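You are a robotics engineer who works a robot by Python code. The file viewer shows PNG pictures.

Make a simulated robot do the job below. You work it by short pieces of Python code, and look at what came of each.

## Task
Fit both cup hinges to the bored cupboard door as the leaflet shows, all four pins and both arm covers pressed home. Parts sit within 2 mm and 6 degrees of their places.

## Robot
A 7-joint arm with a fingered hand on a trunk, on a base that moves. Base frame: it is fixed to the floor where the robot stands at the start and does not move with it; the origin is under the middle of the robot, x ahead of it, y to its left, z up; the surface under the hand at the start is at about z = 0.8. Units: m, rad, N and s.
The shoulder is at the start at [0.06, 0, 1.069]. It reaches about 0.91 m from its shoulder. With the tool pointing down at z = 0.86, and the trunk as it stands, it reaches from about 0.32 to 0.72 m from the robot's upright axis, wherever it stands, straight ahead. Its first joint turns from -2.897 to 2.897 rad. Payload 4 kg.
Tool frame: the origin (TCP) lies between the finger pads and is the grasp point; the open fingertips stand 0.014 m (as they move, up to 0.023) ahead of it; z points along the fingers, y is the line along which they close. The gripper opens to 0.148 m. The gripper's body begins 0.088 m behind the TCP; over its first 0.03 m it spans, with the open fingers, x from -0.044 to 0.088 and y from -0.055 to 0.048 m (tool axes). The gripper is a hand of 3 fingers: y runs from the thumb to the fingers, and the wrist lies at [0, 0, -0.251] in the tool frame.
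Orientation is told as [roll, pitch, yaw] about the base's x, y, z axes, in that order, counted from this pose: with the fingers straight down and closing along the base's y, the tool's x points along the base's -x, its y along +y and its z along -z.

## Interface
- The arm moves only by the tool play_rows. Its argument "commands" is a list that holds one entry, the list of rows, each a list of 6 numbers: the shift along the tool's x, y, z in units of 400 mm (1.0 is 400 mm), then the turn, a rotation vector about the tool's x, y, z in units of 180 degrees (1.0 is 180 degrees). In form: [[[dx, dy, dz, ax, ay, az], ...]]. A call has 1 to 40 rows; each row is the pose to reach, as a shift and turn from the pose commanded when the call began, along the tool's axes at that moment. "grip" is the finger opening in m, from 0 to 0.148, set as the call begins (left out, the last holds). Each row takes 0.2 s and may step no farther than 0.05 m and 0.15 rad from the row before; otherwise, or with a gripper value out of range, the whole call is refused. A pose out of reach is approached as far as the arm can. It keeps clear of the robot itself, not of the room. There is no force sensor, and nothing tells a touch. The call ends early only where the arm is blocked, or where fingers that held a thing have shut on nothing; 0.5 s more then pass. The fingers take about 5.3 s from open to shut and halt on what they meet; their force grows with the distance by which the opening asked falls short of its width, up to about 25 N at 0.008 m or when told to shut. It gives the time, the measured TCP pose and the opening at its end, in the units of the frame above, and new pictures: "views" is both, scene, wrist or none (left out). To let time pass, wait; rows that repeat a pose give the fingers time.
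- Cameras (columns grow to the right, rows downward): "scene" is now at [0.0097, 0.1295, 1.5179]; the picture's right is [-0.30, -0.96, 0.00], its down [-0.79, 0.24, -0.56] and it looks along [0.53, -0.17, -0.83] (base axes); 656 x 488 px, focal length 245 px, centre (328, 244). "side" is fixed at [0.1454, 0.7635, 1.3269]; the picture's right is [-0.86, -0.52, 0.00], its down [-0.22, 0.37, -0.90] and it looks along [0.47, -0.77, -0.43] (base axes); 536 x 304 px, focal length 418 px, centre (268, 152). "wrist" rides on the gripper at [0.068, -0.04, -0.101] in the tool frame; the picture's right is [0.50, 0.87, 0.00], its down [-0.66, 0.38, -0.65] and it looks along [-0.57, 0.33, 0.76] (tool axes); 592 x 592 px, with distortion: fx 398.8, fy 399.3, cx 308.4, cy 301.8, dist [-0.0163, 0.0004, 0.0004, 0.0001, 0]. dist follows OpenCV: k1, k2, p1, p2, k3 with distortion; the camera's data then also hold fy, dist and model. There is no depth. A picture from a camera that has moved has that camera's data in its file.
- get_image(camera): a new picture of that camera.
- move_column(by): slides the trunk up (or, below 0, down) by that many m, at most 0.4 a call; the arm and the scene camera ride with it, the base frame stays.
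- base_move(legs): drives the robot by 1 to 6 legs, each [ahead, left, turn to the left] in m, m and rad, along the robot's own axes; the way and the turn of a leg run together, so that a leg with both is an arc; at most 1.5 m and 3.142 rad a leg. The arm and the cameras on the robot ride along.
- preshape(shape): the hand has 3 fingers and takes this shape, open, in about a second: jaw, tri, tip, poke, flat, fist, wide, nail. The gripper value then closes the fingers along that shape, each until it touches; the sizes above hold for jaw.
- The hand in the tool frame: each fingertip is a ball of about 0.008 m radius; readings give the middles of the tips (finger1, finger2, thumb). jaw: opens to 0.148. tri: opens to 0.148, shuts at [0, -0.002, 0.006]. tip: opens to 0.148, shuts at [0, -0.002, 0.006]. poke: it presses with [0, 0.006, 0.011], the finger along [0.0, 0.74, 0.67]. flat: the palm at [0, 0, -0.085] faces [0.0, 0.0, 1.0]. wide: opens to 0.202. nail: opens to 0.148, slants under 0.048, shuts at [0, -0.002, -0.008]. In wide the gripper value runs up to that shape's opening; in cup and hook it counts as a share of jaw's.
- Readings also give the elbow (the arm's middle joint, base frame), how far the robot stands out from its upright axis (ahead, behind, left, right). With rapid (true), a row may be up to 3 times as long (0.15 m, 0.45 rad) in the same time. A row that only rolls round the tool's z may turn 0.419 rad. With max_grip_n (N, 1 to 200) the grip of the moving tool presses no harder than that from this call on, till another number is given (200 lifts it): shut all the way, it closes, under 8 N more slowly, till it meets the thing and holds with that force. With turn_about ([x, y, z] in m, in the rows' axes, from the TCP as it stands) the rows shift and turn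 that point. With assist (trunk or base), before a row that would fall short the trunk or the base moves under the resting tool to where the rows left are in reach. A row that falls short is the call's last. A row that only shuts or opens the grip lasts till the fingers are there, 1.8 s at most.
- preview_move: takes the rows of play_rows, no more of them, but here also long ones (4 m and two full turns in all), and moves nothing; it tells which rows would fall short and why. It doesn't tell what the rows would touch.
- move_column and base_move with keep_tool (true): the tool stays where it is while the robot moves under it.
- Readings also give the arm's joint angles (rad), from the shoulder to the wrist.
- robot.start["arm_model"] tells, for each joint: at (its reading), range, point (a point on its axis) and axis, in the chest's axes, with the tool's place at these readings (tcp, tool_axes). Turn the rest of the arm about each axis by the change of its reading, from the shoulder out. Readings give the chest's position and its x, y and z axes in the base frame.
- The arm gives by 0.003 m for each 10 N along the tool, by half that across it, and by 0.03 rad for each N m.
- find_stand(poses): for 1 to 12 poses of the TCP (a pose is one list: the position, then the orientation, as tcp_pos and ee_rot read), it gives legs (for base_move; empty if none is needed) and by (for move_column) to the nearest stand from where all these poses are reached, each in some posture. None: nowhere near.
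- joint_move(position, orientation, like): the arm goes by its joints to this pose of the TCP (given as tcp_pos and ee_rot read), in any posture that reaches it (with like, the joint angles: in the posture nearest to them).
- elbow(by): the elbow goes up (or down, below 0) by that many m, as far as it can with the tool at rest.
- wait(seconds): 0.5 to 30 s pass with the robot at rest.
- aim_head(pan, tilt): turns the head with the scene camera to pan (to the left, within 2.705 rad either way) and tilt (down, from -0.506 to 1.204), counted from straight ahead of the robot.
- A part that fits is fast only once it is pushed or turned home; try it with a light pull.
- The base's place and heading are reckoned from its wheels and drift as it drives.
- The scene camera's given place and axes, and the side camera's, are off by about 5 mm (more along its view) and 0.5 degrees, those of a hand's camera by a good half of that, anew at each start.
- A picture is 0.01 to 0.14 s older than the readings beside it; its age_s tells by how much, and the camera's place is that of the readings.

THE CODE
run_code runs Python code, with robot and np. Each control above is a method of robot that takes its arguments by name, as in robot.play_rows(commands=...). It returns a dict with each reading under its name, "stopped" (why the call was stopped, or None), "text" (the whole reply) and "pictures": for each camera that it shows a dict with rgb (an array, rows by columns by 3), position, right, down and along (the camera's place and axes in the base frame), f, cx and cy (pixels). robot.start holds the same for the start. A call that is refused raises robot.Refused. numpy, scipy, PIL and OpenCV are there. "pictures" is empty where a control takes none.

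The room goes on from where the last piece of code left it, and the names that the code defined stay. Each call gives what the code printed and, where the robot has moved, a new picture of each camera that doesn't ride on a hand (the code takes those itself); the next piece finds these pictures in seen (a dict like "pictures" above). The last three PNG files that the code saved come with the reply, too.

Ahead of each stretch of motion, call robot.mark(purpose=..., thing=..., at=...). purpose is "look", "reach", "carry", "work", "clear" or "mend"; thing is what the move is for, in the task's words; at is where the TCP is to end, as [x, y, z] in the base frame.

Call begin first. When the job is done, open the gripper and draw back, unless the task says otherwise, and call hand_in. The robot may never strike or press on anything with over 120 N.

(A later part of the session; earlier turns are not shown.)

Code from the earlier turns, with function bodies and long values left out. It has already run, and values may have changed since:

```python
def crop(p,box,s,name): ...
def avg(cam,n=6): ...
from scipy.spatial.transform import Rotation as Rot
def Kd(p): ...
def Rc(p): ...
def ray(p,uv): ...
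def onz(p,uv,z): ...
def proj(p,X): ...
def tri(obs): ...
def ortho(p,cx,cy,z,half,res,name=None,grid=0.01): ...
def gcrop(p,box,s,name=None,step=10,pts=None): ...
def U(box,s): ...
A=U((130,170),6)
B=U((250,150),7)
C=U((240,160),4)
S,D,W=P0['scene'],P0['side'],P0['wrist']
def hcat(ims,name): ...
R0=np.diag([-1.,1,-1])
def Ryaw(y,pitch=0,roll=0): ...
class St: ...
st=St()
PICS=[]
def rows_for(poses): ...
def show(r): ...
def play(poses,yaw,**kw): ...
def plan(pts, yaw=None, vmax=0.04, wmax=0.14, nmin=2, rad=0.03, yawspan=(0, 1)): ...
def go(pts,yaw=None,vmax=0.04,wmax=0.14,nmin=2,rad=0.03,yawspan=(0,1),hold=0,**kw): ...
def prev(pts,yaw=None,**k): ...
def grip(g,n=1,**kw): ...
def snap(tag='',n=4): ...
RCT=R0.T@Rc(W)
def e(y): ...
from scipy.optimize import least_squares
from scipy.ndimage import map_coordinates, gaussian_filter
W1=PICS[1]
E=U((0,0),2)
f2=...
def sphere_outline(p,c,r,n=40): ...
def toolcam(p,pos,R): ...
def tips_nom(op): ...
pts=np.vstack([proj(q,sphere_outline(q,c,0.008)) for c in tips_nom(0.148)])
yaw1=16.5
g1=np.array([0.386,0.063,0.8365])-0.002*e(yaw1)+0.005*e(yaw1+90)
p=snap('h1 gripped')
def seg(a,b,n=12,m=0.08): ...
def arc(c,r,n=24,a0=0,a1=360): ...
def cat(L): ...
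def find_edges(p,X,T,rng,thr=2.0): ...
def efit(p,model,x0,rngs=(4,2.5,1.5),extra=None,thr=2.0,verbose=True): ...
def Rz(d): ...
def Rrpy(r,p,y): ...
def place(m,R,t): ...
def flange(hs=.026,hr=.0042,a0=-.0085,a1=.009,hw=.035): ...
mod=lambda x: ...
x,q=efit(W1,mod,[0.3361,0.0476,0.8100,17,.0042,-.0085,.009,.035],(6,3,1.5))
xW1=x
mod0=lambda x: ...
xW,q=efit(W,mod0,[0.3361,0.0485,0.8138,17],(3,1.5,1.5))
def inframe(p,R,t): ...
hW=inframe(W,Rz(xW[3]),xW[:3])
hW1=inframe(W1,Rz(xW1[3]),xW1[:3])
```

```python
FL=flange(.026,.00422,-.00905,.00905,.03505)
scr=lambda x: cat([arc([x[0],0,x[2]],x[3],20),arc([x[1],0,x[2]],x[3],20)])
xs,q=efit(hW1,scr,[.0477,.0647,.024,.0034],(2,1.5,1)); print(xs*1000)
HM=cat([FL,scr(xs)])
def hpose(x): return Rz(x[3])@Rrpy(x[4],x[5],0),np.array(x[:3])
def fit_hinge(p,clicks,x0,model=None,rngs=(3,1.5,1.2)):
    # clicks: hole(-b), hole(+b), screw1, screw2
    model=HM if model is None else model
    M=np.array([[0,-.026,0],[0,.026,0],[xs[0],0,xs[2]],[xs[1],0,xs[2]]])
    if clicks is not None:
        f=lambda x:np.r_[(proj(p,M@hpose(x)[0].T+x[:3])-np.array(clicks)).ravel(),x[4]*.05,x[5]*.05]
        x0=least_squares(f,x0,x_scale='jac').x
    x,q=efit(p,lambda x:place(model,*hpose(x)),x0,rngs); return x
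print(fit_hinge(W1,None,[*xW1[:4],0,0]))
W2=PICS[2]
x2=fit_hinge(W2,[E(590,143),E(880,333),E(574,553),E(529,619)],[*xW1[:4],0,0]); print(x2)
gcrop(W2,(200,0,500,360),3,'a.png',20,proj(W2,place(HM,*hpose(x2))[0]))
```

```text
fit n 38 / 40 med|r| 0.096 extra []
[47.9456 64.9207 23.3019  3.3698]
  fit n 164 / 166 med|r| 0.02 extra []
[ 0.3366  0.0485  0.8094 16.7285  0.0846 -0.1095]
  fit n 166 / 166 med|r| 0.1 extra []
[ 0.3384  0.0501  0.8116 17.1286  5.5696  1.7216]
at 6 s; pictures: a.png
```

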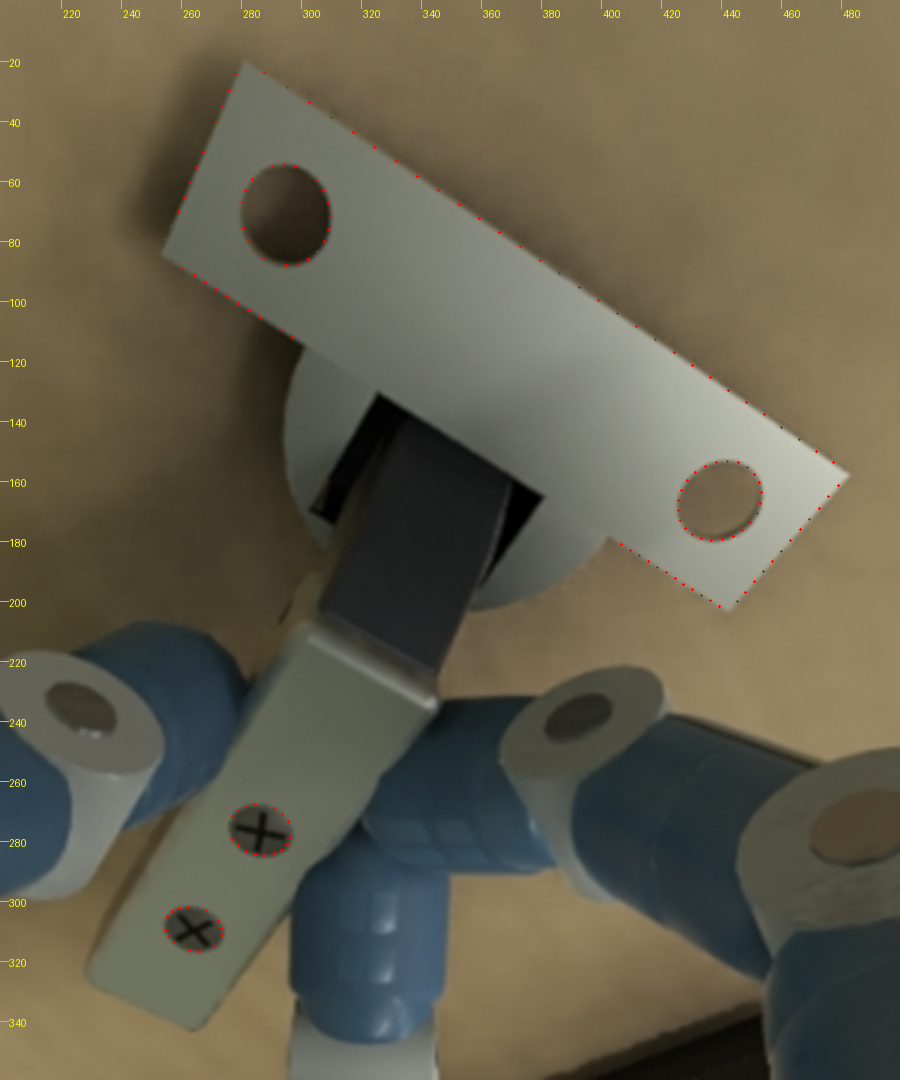

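```python
robot.mark(purpose='carry',thing='first cup hinge',at=[0.380,0.257,0.858])
r=go([st.p+[0,0,0.012]],vmax=0.005)
p=snap('h1 lifted')
x3=fit_hinge(p,None,x2+[0,0,0.012,0,0,0],rngs=(8,5,3,1.5)); print(x3)
CT=np.array([0.0696,-0.0385,-0.1003])
def tc(p): return toolcam(p,R0@CT,R0@RCT)   # hand frame: as base axes at yaw 0, origin TCP
xa=fit_hinge(tc(W2),[E(590,143),E(880,333),E(574,553),E(529,619)],[-.05,0,-.025,0,0,0]); print(xa)
xb=fit_hinge(tc(p),None,xa,rngs=(8,5,3,1.5)); print(xb)
gcrop(p,(0,0,592,592),2,'a.png',50,proj(tc(p),place(HM,*hpose(xb))[0]))
```

```text
t 7.8 stopped None 
 cmd [0.3827 0.0672 0.8485] 16.5 tcp [0.3836, 0.0678, 0.8491] d(mm) [0.9 0.6 0.6] rot [ 0.06 -0.17 16.44] open 0.0213 
 tips [[0.0066, 0.0086, 0.002], [-0.0057, 0.009, 0.0013], [-0.0003, -0.019, 0.0067]] 
 q [-0.333, 0.356, -0.143, 2.32, 0.11, 0.471, -1.754] elbow [0.2077, 0.0466, 1.37] chest [0.0002, 0.0007, 1.0676]
pic 3 cam in cmd tool [ 0.0698 -0.0389 -0.1014] rot [-0.0007 -0.0005  0.0005]
  fit n 166 / 166 med|r| 0.111 extra []
[ 0.3391  0.0501  0.8247 16.3695  6.6731  1.0032]
  fit n 166 / 166 med|r| 0.1 extra []
[-0.0469 -0.0039 -0.0244  0.6449  5.545   1.6773]
  fit n 166 / 166 med|r| 0.111 extra []
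[-0.0465 -0.0037 -0.025  -0.1032  6.644   1.0216]
at 8 s; pictures: scene, side, a.png
```

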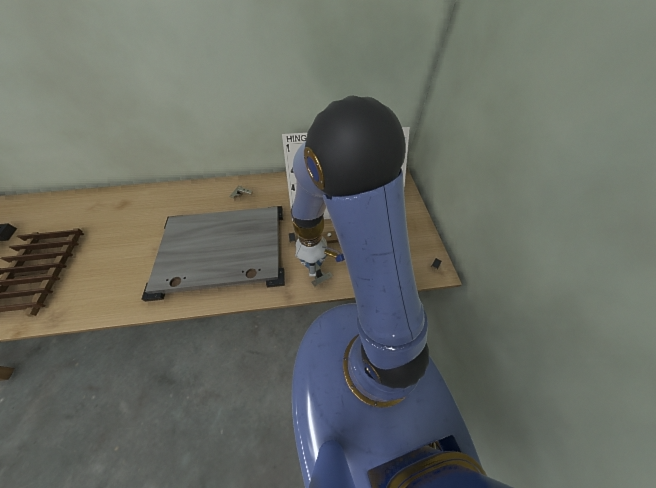

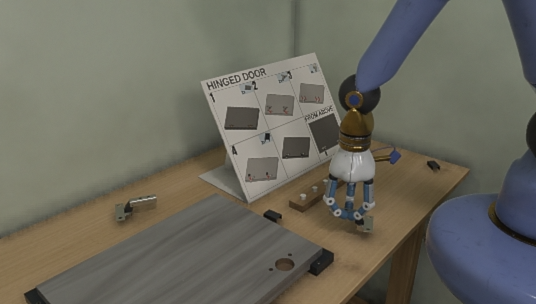

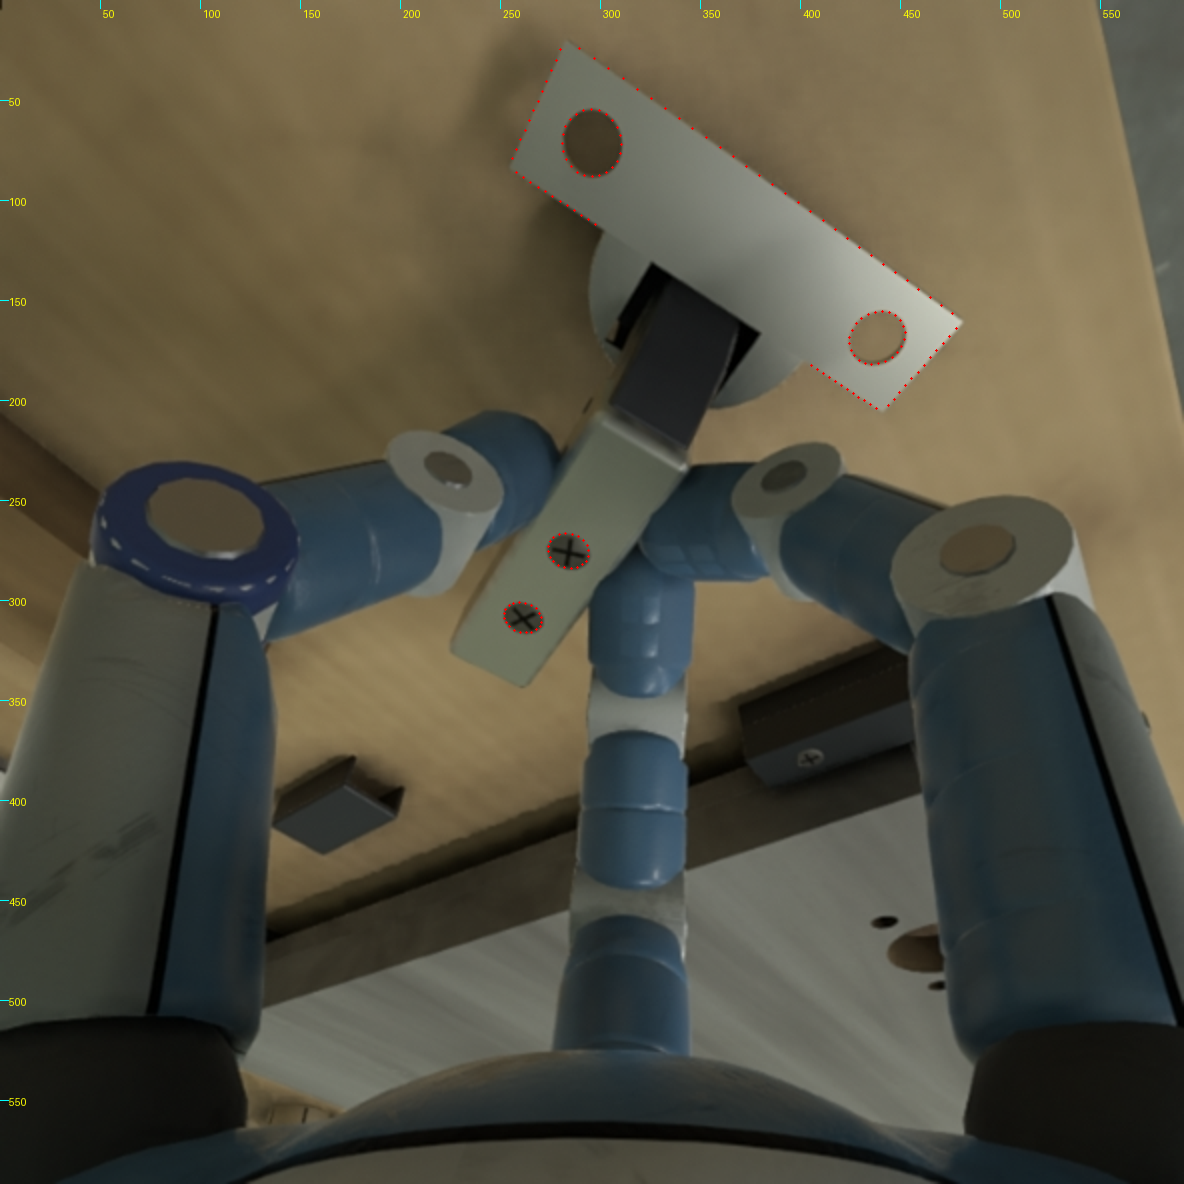

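```python
st.lean=np.zeros(2)
def plan(pts,yaw=None,vmax=0.04,wmax=0.14,nmin=2,rad=0.03,yawspan=(0,1),lean=None):
    yaw=st.yaw if yaw is None else yaw
    l0=Rot.from_matrix(st.R@R0.T).as_euler('xyz',degrees=True)[:2]
    lean=l0 if lean is None else np.array(lean,float)
    Q=[st.p]+[np.array(q,float) for q in pts]; path=[Q[0]]
    for i in range(1,len(Q)-1):
        a,b,c=Q[i-1],Q[i],Q[i+1]; la=np.linalg.norm(b-a);lc=np.linalg.norm(c-b)
        s=b+(a-b)*min(rad/max(la,1e-9),.5); e_=b+(c-b)*min(rad/max(lc,1e-9),.5)
        for t in np.linspace(0,1,15): path.append((1-t)**2*s+2*t*(1-t)*b+t*t*e_)
    path.append(Q[-1]); path=np.array(path)
    L=np.r_[0,np.cumsum(np.linalg.norm(np.diff(path,axis=0),axis=1))]+np.arange(len(path))*1e-12
    ang=np.radians(np.linalg.norm([yaw-st.yaw,*(lean-l0)]))
    for n in range(nmin,60):
        k=np.arange(n)+.5; v=np.minimum(1,np.minimum(k,n-k)/2.5); s=np.cumsum(v)/v.sum()
        sy=np.clip((s-yawspan[0])/(yawspan[1]-yawspan[0]),0,1)
        if np.diff(np.r_[0,s]).max()*L[-1]<=vmax and np.diff(np.r_[0,sy]).max()*ang<=wmax: break
    out=[]
    for si,yi in zip(s,sy):
        l=l0+(lean-l0)*yi
        out.append((np.array([np.interp(si*L[-1],L,path[:,j]) for j in range(3)]),Ryaw(st.yaw+(yaw-st.yaw)*yi,l[1],l[0])))
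    return out,yaw
def go(pts,yaw=None,vmax=0.04,wmax=0.14,nmin=2,rad=0.03,yawspan=(0,1),lean=None,hold=0,**kw):
    poses,yaw=plan(pts,yaw,vmax,wmax,nmin,rad,yawspan,lean)
    return play(poses+[poses[-1]]*hold,yaw,**kw)
def hand_for(xh,pos,psi):
    Rh,th=hpose(xh); RH=Rz(psi)@Rh.T
    eu=Rot.from_matrix(RH).as_euler('xyz',degrees=True); yaw=psi+((eu[2]-psi+180)%360-180)
    return np.array(pos)-RH@th,yaw,eu[:2]
psi=-190.3
DR=np.array([0.4288,0.2534,0.832])
tp,ty,tl=hand_for(xb,DR+[0,0,0.04]+0.014*e(psi),psi); print(tp,ty,tl)
pts=[st.p+[0,0,0.07],tp+[0,-0.03,0.025],tp]
r=prev(pts,ty,lean=tl,yawspan=(0.05,1),wmax=0.145)
```

```text
[0.3685 0.2575 0.8972] -190.07927764953644 [-6.6468 -1.0028]
29 would fall short: row 25, 26 (row 25: joint 6, 7 at its end (1 is at the shoulder); short by 0.001 m and 0.192 rad; another posture of the arm reaches the last pose; with assist the robot looks for a place from which the rows are in reach)
fingertips at the last pose, as now bent (base frame): [[0.374, 0.248, 0.894], [0.361, 0.25, 0.896], [0.372, 0.277, 0.894]]
at 8 s; pictures: scene, side
```

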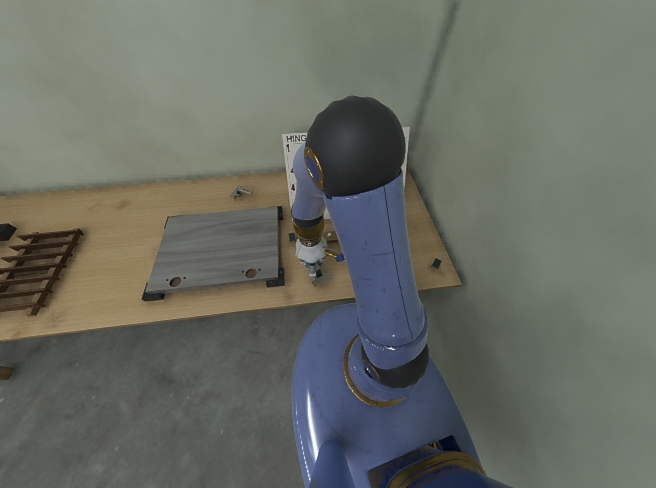

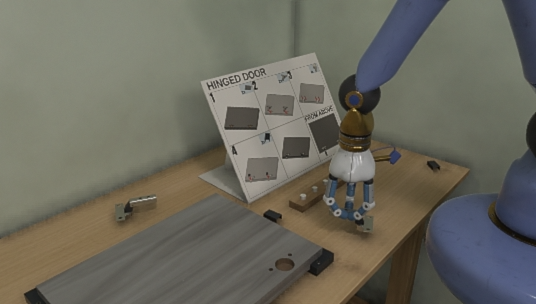

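```python
def rows_for(poses):
    rows=[];last=np.zeros(3)
    for p,R in poses:
        d=st.R.T@(np.array(p)-st.p)/0.4
        rv=Rot.from_matrix(st.R.T@R).as_rotvec()/np.pi
        n=np.linalg.norm(rv)
        if n>1e-6:
            alt=rv*(1-2/n)
            if np.linalg.norm(alt-last)<np.linalg.norm(rv-last): rv=alt
        last=rv
        rows.append([float(v) for v in (*d,*rv)])
    return rows
r=prev(pts,ty,lean=tl,yawspan=(0.05,1),wmax=0.145)
print(np.array(rows_for(plan(pts,ty,lean=tl,yawspan=(0.05,1),wmax=0.145)[0])))
```

```text
29 every row is in reach
fingertips at the last pose, as now bent (base frame): [[0.374, 0.248, 0.894], [0.361, 0.25, 0.896], [0.372, 0.277, 0.894]]
[[ 0.      0.     -0.0048  0.      0.      0.    ]
 [ 0.      0.     -0.0193  0.      0.      0.    ]
 [ 0.      0.     -0.0435  0.0007 -0.0001  0.0213]
 [ 0.      0.     -0.0676  0.0022 -0.0001  0.0668]
 [ 0.      0.     -0.0918  0.0037  0.0001  0.1122]
 [-0.0002  0.001  -0.1159  0.0052  0.0005  0.1576]
 [-0.0014  0.007  -0.1391  0.0066  0.0011  0.203 ]
 [-0.0042  0.0206 -0.1587  0.0081  0.002   0.2484]
 [-0.0082  0.0407 -0.1709  0.0094  0.003   0.2938]
 [-0.0129  0.0638 -0.1761  0.0107  0.0043  0.3393]
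 [-0.0177  0.0874 -0.177   0.012   0.0058  0.3847]
 [-0.0225  0.1111 -0.1776  0.0131  0.0076  0.4301]
 [-0.0273  0.1347 -0.1781  0.0141  0.0096  0.4755]
 [-0.032   0.1584 -0.1787  0.0149  0.0118  0.5209]
 [-0.0368  0.182  -0.1793  0.0156  0.0142  0.5662]
 [-0.0416  0.2057 -0.1798  0.0161  0.0169  0.6116]
 [-0.0464  0.2294 -0.1804  0.0163  0.0199  0.657 ]
 [-0.0512  0.253  -0.1809  0.0163  0.0231  0.7023]
 [-0.056   0.2767 -0.1815  0.0161  0.0265  0.7477]
 [-0.0608  0.3003 -0.182   0.0155  0.0302  0.793 ]
 [-0.0656  0.324  -0.1825  0.0146  0.0342  0.8383]
 [-0.0705  0.3476 -0.1819  0.0132  0.0384  0.8836]
 [-0.0756  0.371  -0.179   0.0114  0.0429  0.9289]
 [-0.0808  0.3938 -0.1732  0.0091  0.0478  0.9741]
 [-0.0862  0.4153 -0.1635  0.0062  0.0529  1.0193]
 [-0.0916  0.4341 -0.1495  0.0027  0.0583  1.0645]
 [-0.0969  0.4519 -0.1341 -0.0016  0.0641  1.1096]
 [-0.1     0.4626 -0.1248 -0.0046  0.0677  1.1366]
 [-0.1011  0.4661 -0.1217 -0.0057  0.0689  1.1456]]
at 8 s; pictures: scene, side
```

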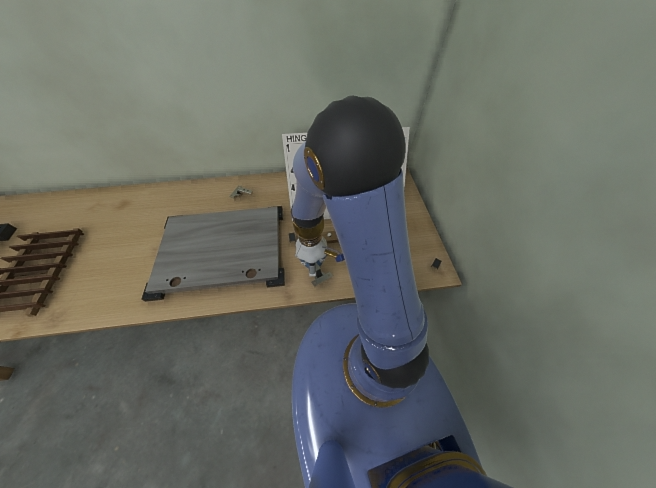

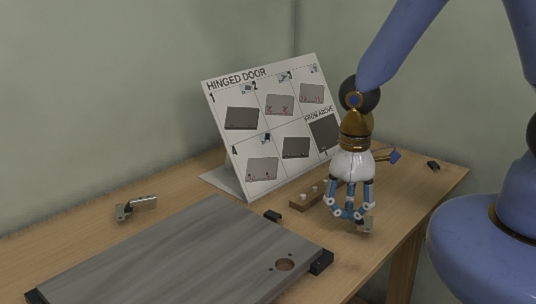

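```python
r=go(pts,ty,lean=tl,yawspan=(0.05,1),wmax=0.145)
p=snap('h1 over bore')
xc=fit_hinge(tc(p),None,xb,rngs=(8,5,3,1.5)); print(xc)
def doorm(hr=.004,br=.0178,ba=.0095): return cat([arc([0,.026,0],hr),arc([0,-.026,0],hr),arc([ba,0,0],br,48)])
gcrop(p,(0,0,592,592),2,'a.png',50,np.vstack([proj(tc(p),place(HM,*hpose(xc))[0]),proj(p,place(doorm(),Rz(psi),DR)[0])]))
```

```text
t 14.1 stopped None 
 cmd [0.3685 0.2575 0.8972] -190.08 tcp [0.369, 0.2573, 0.8973] d(mm) [ 0.5 -0.2  0.1] rot [ -6.65  -0.86 169.77] open 0.0204 
 tips [[0.0066, 0.0086, 0.002], [-0.0057, 0.0089, 0.0015], [-0.0003, -0.019, 0.0067]] 
 q [-1.222, 0.428, -0.686, 2.105, 0.571, 0.709, 1.901] elbow [0.1371, 0.1491, 1.3646] chest [0.0002, 0.0008, 1.0674]
pic 4 cam in cmd tool [ 0.0668 -0.0392 -0.1007] rot [-0.0021  0.0033  0.0029]
  fit n 166 / 166 med|r| 0.107 extra []
[-0.0466 -0.0036 -0.025  -0.0574  6.405   1.2357]
at 14 s; pictures: scene, side, a.png
```

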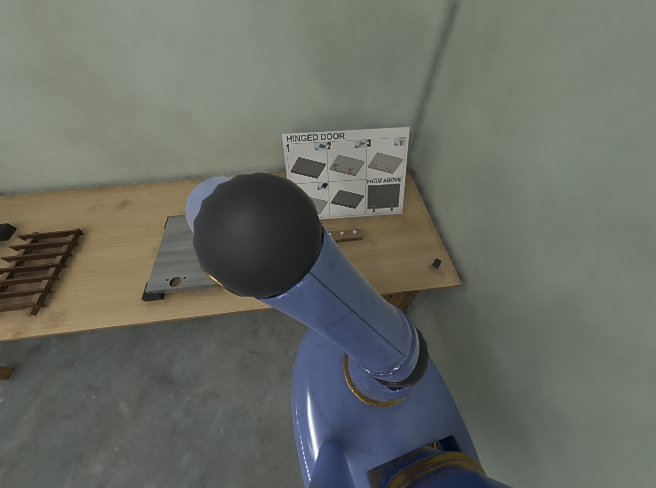

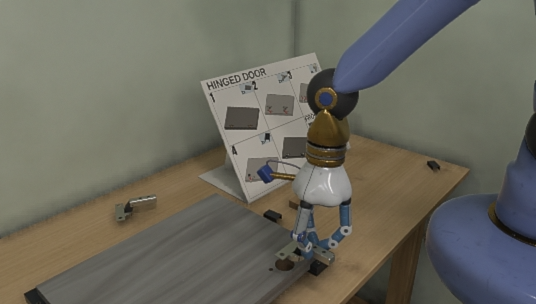

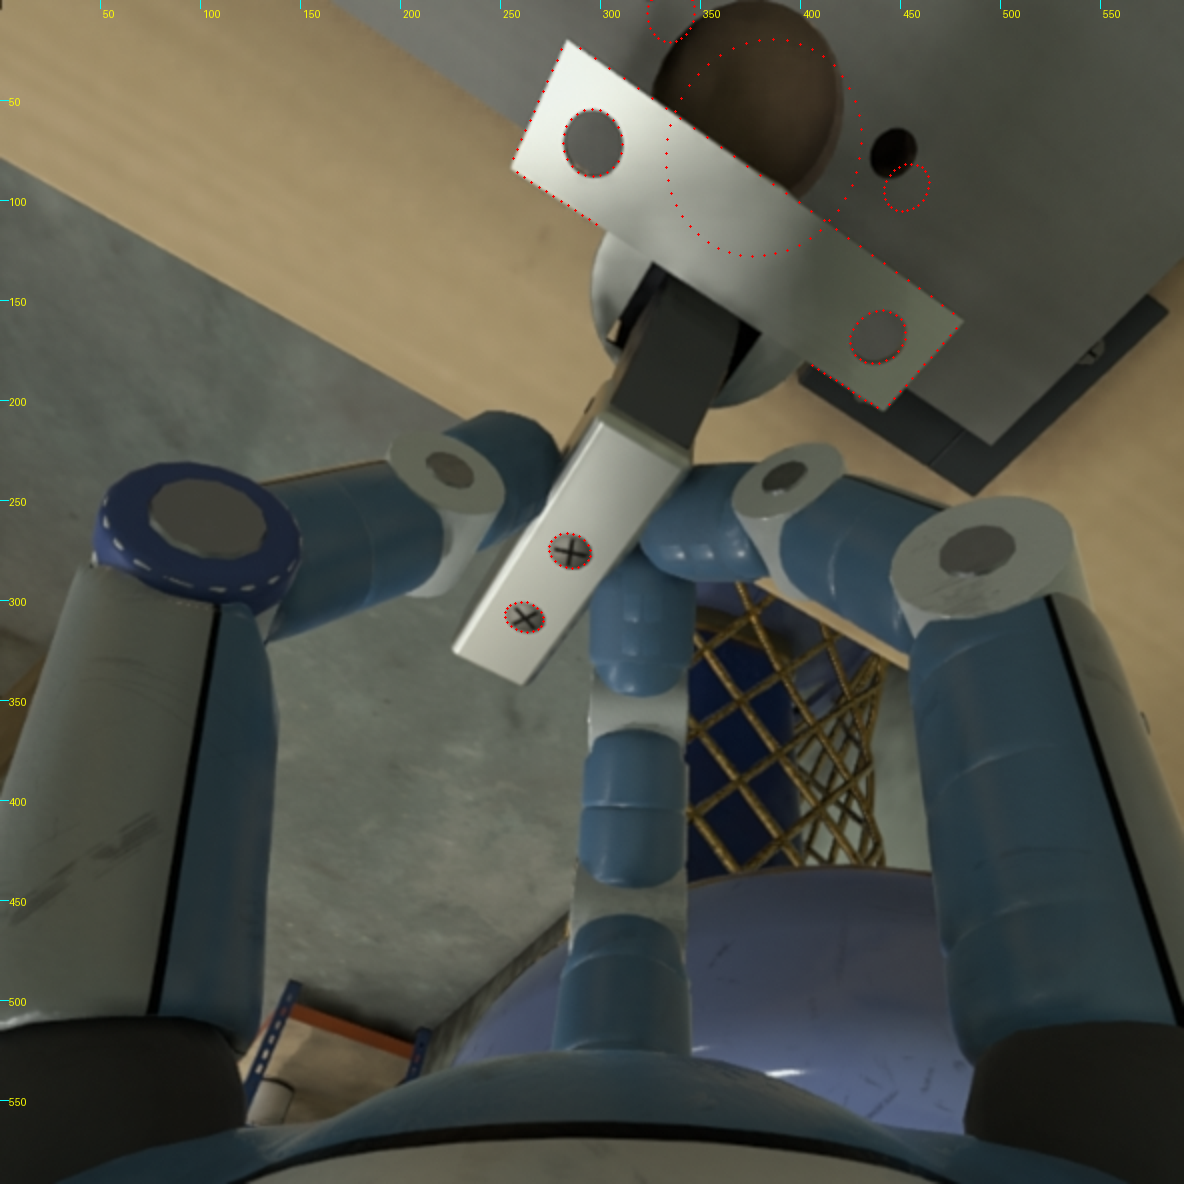

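```python
W4=PICS[4]
for k,uv in {'hole':E(893,153),'corner':E(991,446),'edge':E(400,55),'edge2':E(1170,270)}.items(): print(k,onz(W4,uv,0.832),Rz(psi).T@(onz(W4,uv,0.832)-onz(W4,E(893,153),0.832)))
def doorm2(x):
    hr,br,ba,ea,eb=x[4:9]
    return place(cat([arc([0,.026,0],hr,30),arc([ba,0,0],br,60,85,290),seg([ea,-.075,0],[ea,-.03,0],30),seg([ea,.062,0],[ea,eb,0],10),seg([ea,eb,0],[-.02,eb,0],30)]),Rz(x[3]),x[:3])
h=onz(W4,E(893,153),0.832); c=Rz(psi).T@(onz(W4,E(991,446),0.832)-h)
x0=[*(h-0.026*e(psi+90)),psi,.0042,.0178,.0095,c[0],c[1]+.026]
xd,q=efit(W4,doorm2,x0,(4,2.5,1.5)); print(xd[:4],xd[4:]*1000)
gcrop(W4,(140,0,592,260),3,'a.png',50,proj(W4,doorm2(xd)[0]))
xh=fit_hinge(W4,[E(593,143),E(878,337),E(570,551),E(525,618)],[*DR,psi,0,0]); print(xh)
crop(avg('scene'),(275,120,415,225),10,'b.png')
```

```text
hole [0.4283 0.2332 0.832 ] [0. 0. 0.]
corner [0.3858 0.1827 0.832 ] [0.0327 0.0573 0.    ]
edge [0.4112 0.3229 0.832 ] [ 0.0328 -0.0851  0.    ]
edge2 [0.4298 0.1743 0.832 ] [-0.012   0.0577  0.    ]
  fit n 149 / 160 med|r| 0.074 extra []
[   0.4331    0.259     0.833  -190.6765] [ 4.0558 17.3297  9.5339 32.0288 83.0689]
  fit n 166 / 166 med|r| 0.105 extra []
[   0.4127    0.2566    0.8724 -190.4654   -0.1146    0.3833]
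at 14 s; pictures: a.png, b.png
```

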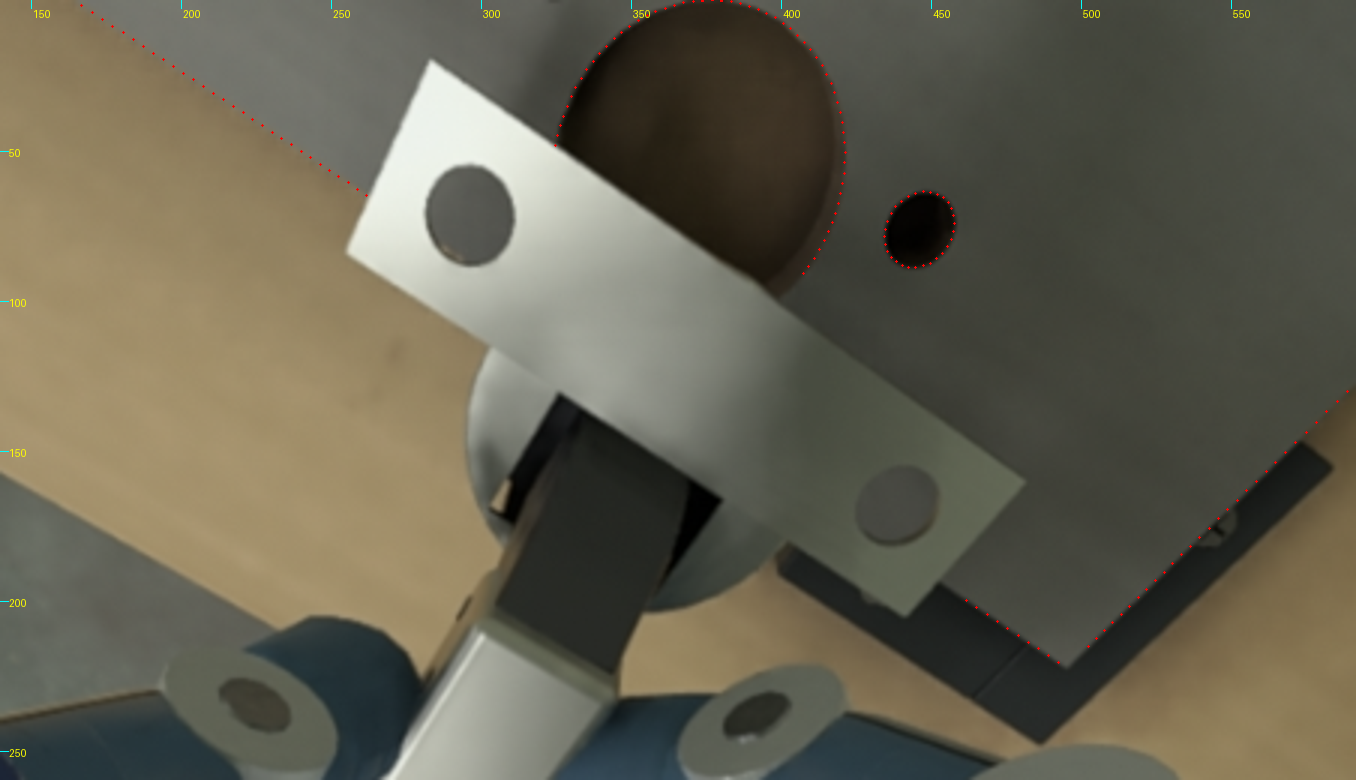

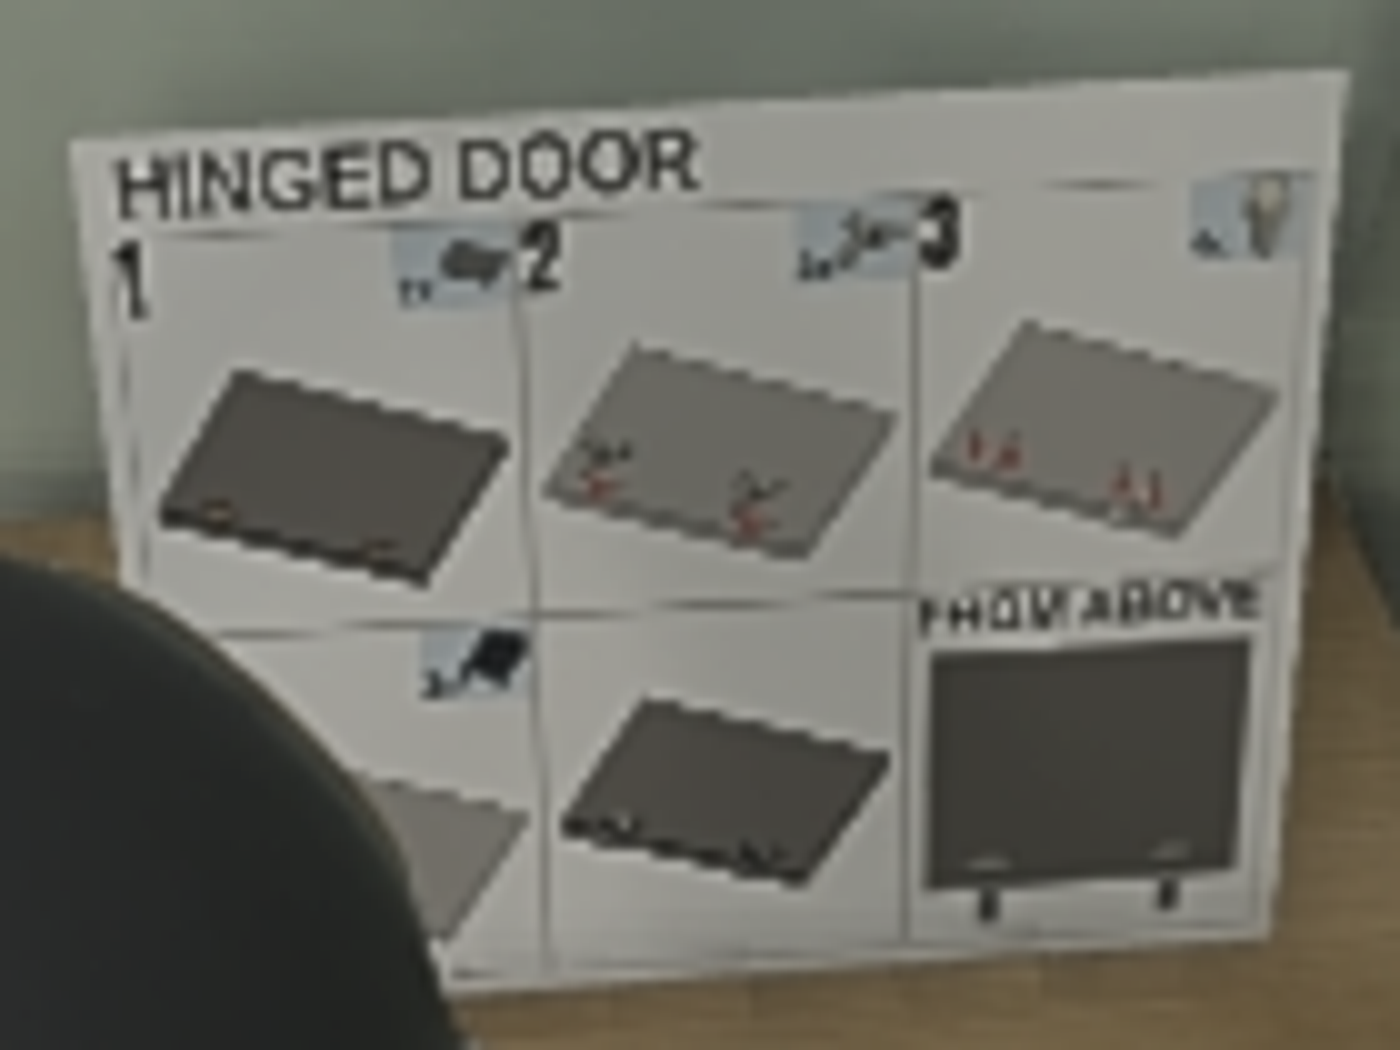

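```python
def chroma(p):
    q=dict(p); q.pop('sm',None); a=p['rgb'].astype(float)
    c=np.clip((a[...,0]-a[...,2])*5+20,0,255); q['rgb']=np.repeat(c[...,None],3,2).astype(np.uint8); return q
def bright(p,g=2.2):
    q=dict(p); q.pop('sm',None); q['rgb']=np.clip(p['rgb'].astype(float)*g,0,255).astype(np.uint8); return q
dW=inframe(bright(W4),Rz(xd[3]),xd[:3])
hcat([ortho(dW,0.0095,0.005,0,0.03,0.00008,grid=.005),ortho(chroma(inframe(W4,Rz(xd[3]),xd[:3])),0.0095,0.005,0,0.03,0.00008,grid=.005)],'a.png')
dW=inframe(W1,Rz(xd[3]),DR)
ortho(dW,0.0,0.02,0,0.07,0.00014,'b.png',grid=.005)
```

```text
at 14 s; pictures: a.png, b.png
```

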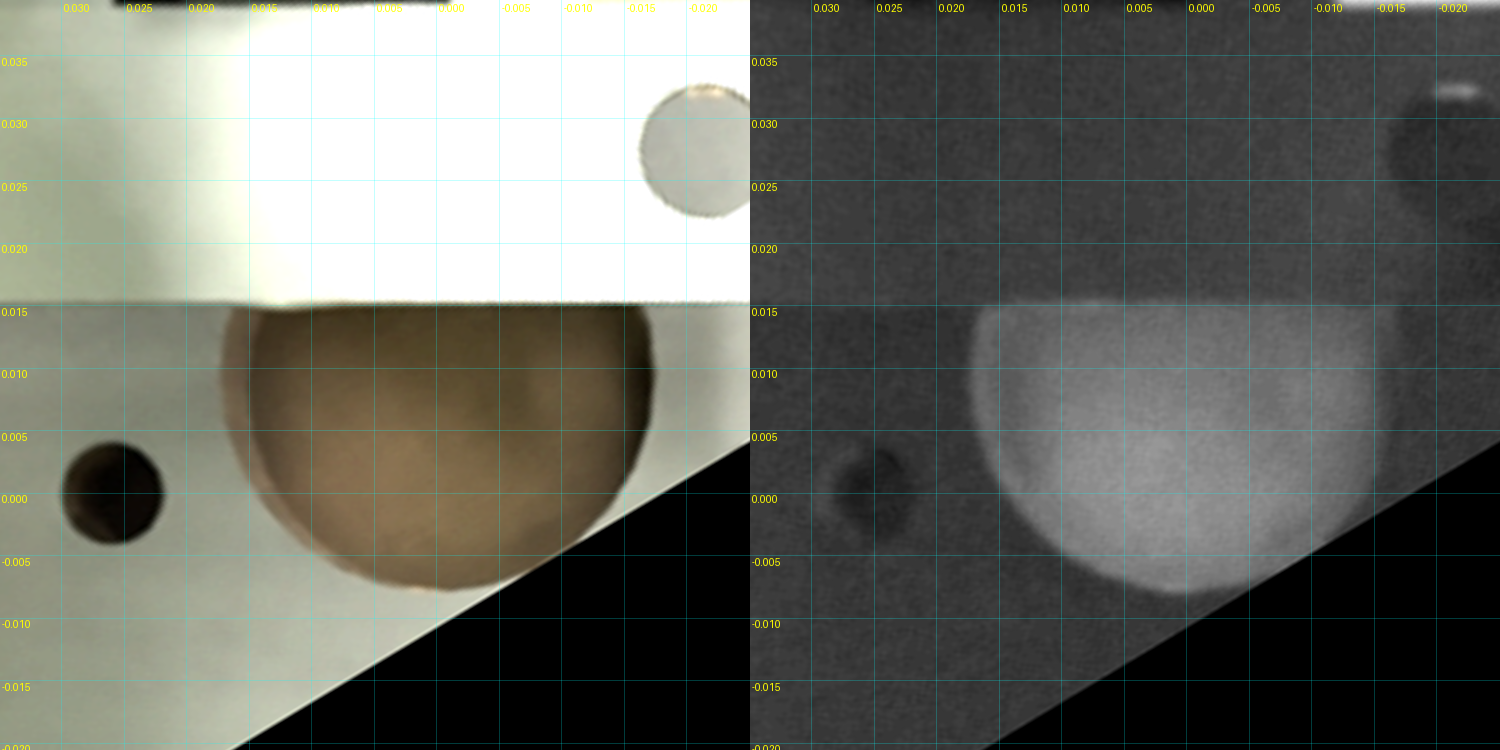

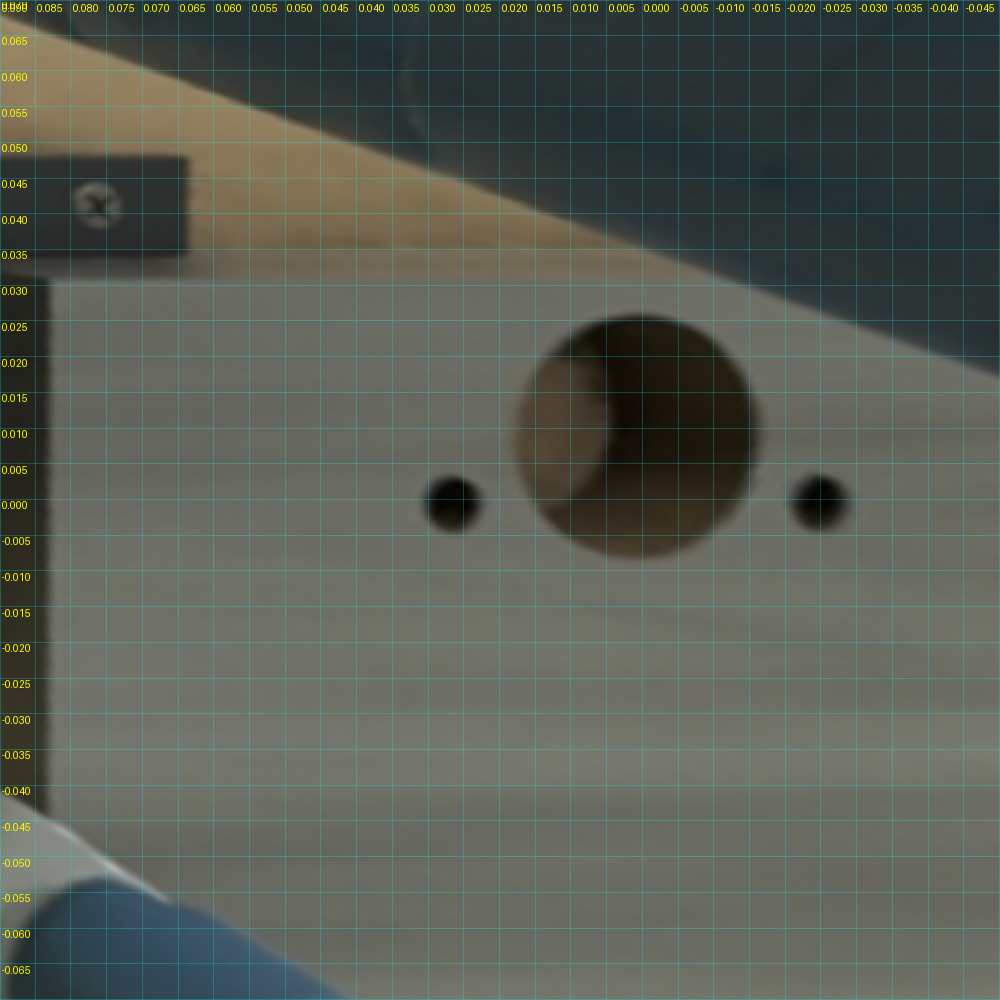

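```python
def corr(Rh,th,Rd,td):
    dR=Rd@Rh.T; pn=st.p+(td-th)+(dR-np.eye(3))@(st.p-th)
    eu=Rot.from_matrix(dR@st.R@R0.T).as_euler('xyz',degrees=True)
    return pn,st.yaw+((eu[2]-st.yaw+180)%360-180),eu[:2]
tgt=np.array([0.4331,0.2589,0.8322])
tp,ty,tl=corr(*hpose(xh),Rz(-190.62),tgt+[0,0,0.017]); print(tp,ty,tl)
r=go([tp+[0,0,0.008],tp],ty,lean=tl,vmax=0.01)
p=snap('h1 low')
xh5=fit_hinge(p,[E(593,143),E(878,337),E(570,551),E(525,618)],[*DR,psi,0,0]); print(xh5)
gcrop(p,(140,0,592,300),3,'a.png',50,proj(p,np.vstack([doorm2(xd)[0],place(arc([0,-.026,0],.004),Rz(xd[3]),xd[:3])[0]])))
```

```text
[0.389  0.2599 0.8742] -190.23659758949287 [-6.5348 -1.3868]
t 15.7 stopped None 
 cmd [0.389  0.2599 0.8742] -190.24 tcp [0.3896, 0.2594, 0.8746] d(mm) [ 0.6 -0.5  0.4] rot [ -6.59  -1.6  169.94] open 0.0204 
 tips [[0.0066, 0.0086, 0.002], [-0.0057, 0.0089, 0.0015], [-0.0003, -0.019, 0.0067]] 
 q [-1.127, 0.52, -0.628, 2.044, 0.641, 0.707, 1.82] elbow [0.1607, 0.1676, 1.3467] chest [0.0002, 0.0008, 1.0674]
pic 5 cam in cmd tool [ 0.0676 -0.0389 -0.1018] rot [ 0.0012 -0.002  -0.0002]
  fit n 166 / 166 med|r| 0.095 extra []
[   0.4333    0.2588    0.8502 -190.3027    0.001    -0.3606]
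at 16 s; pictures: scene, side, a.png
```

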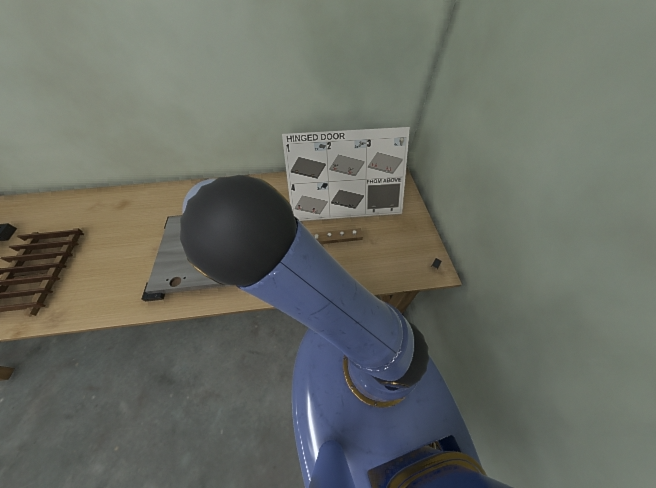

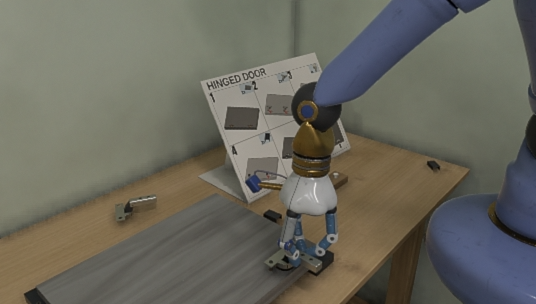

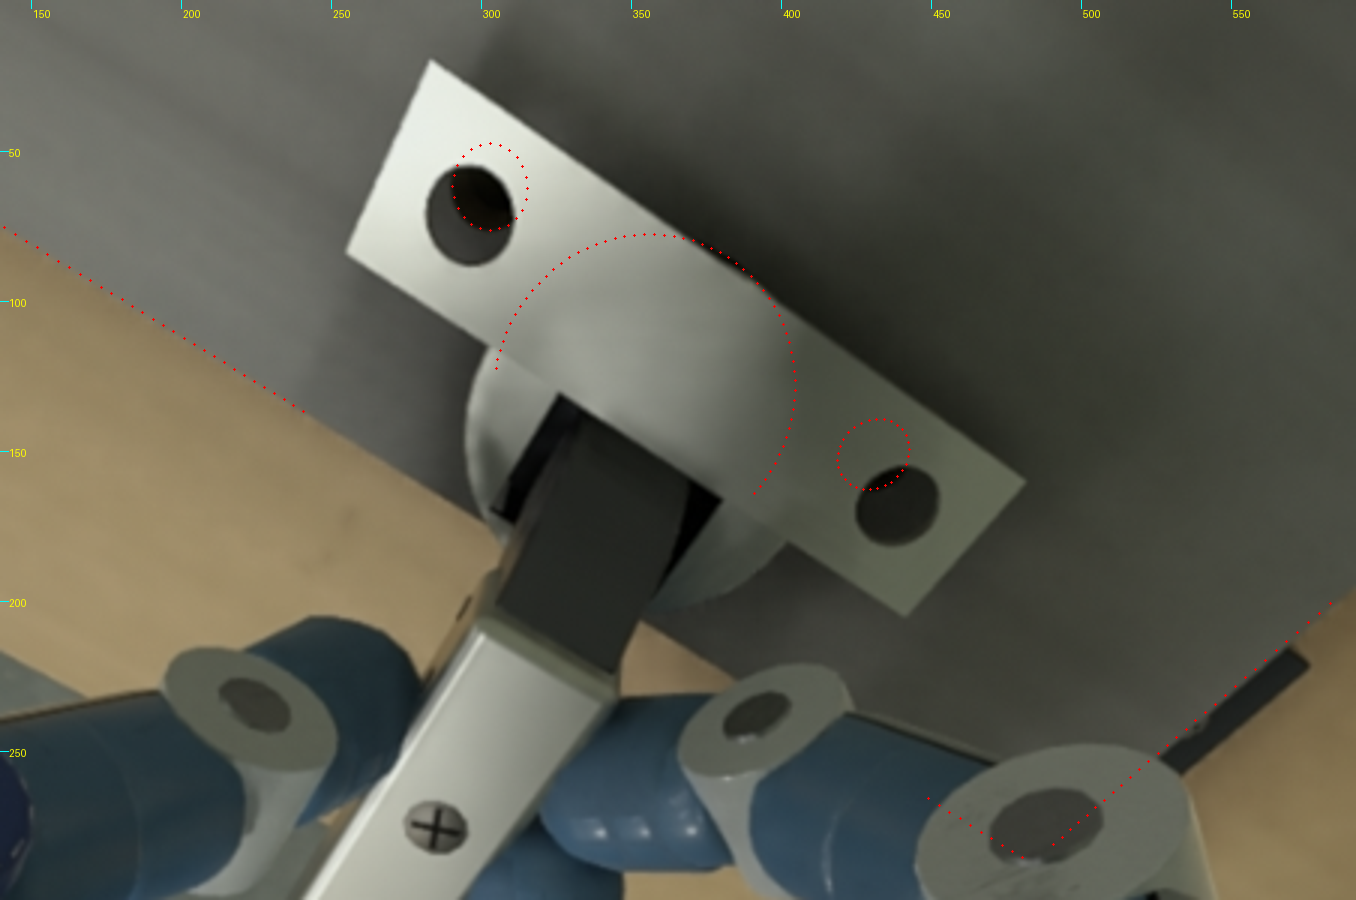

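```python
W5=PICS[5]
def vis_thru(p,m,xh,r=.0037):
    # keep door points that are seen through the flange holes
    Rh,th=hpose(xh); o=Rh.T@(p['position']-th); X=(m[0]-th)@Rh
    Y=o+(X-o)*(o[2]/(o[2]-X[:,2]))[:,None]
    return np.hypot(Y[:,0],abs(Y[:,1])-.026)<r
holes=cat([arc([0,.026,0],.00406,40),arc([0,-.026,0],.00406,40)])
k=vis_thru(W5,place(holes,Rz(xd[3]),xd[:3]),xh5)
dm=cat([(holes[0][k],holes[1][k]),seg([.03203,-.09,0],[.03203,-.02,0],30),seg([.03203,.024,0],[.03203,.036,0],6),seg([.008,.08307,0],[-.012,.08307,0],12)])
xd5,q=efit(W5,lambda x:place(dm,Rz(x[3]),x[:3]),xd[:4],(3,2,1.5)); print(xd5)
print('door - hinge (mm, hinge axes)',Rz(xd5[3]).T@(xd5[:3]-xh5[:3])*1000,xd5[3]-xh5[3])
gcrop(bright(W5,2),(260,30,480,200),6,'a.png',50,proj(W5,place(dm,Rz(xd5[3]),xd5[:3])[0]))
crop(avg('side'),(250,220,340,290),12,'b.png')
```

```text
fit n 68 / 70 med|r| 0.1 extra []
[   0.4333    0.2591    0.8338 -190.7073]
door - hinge (mm, hinge axes) [  0.0645  -0.2128 -16.4347] -0.4045667212303101
at 16 s; pictures: a.png, b.png
```

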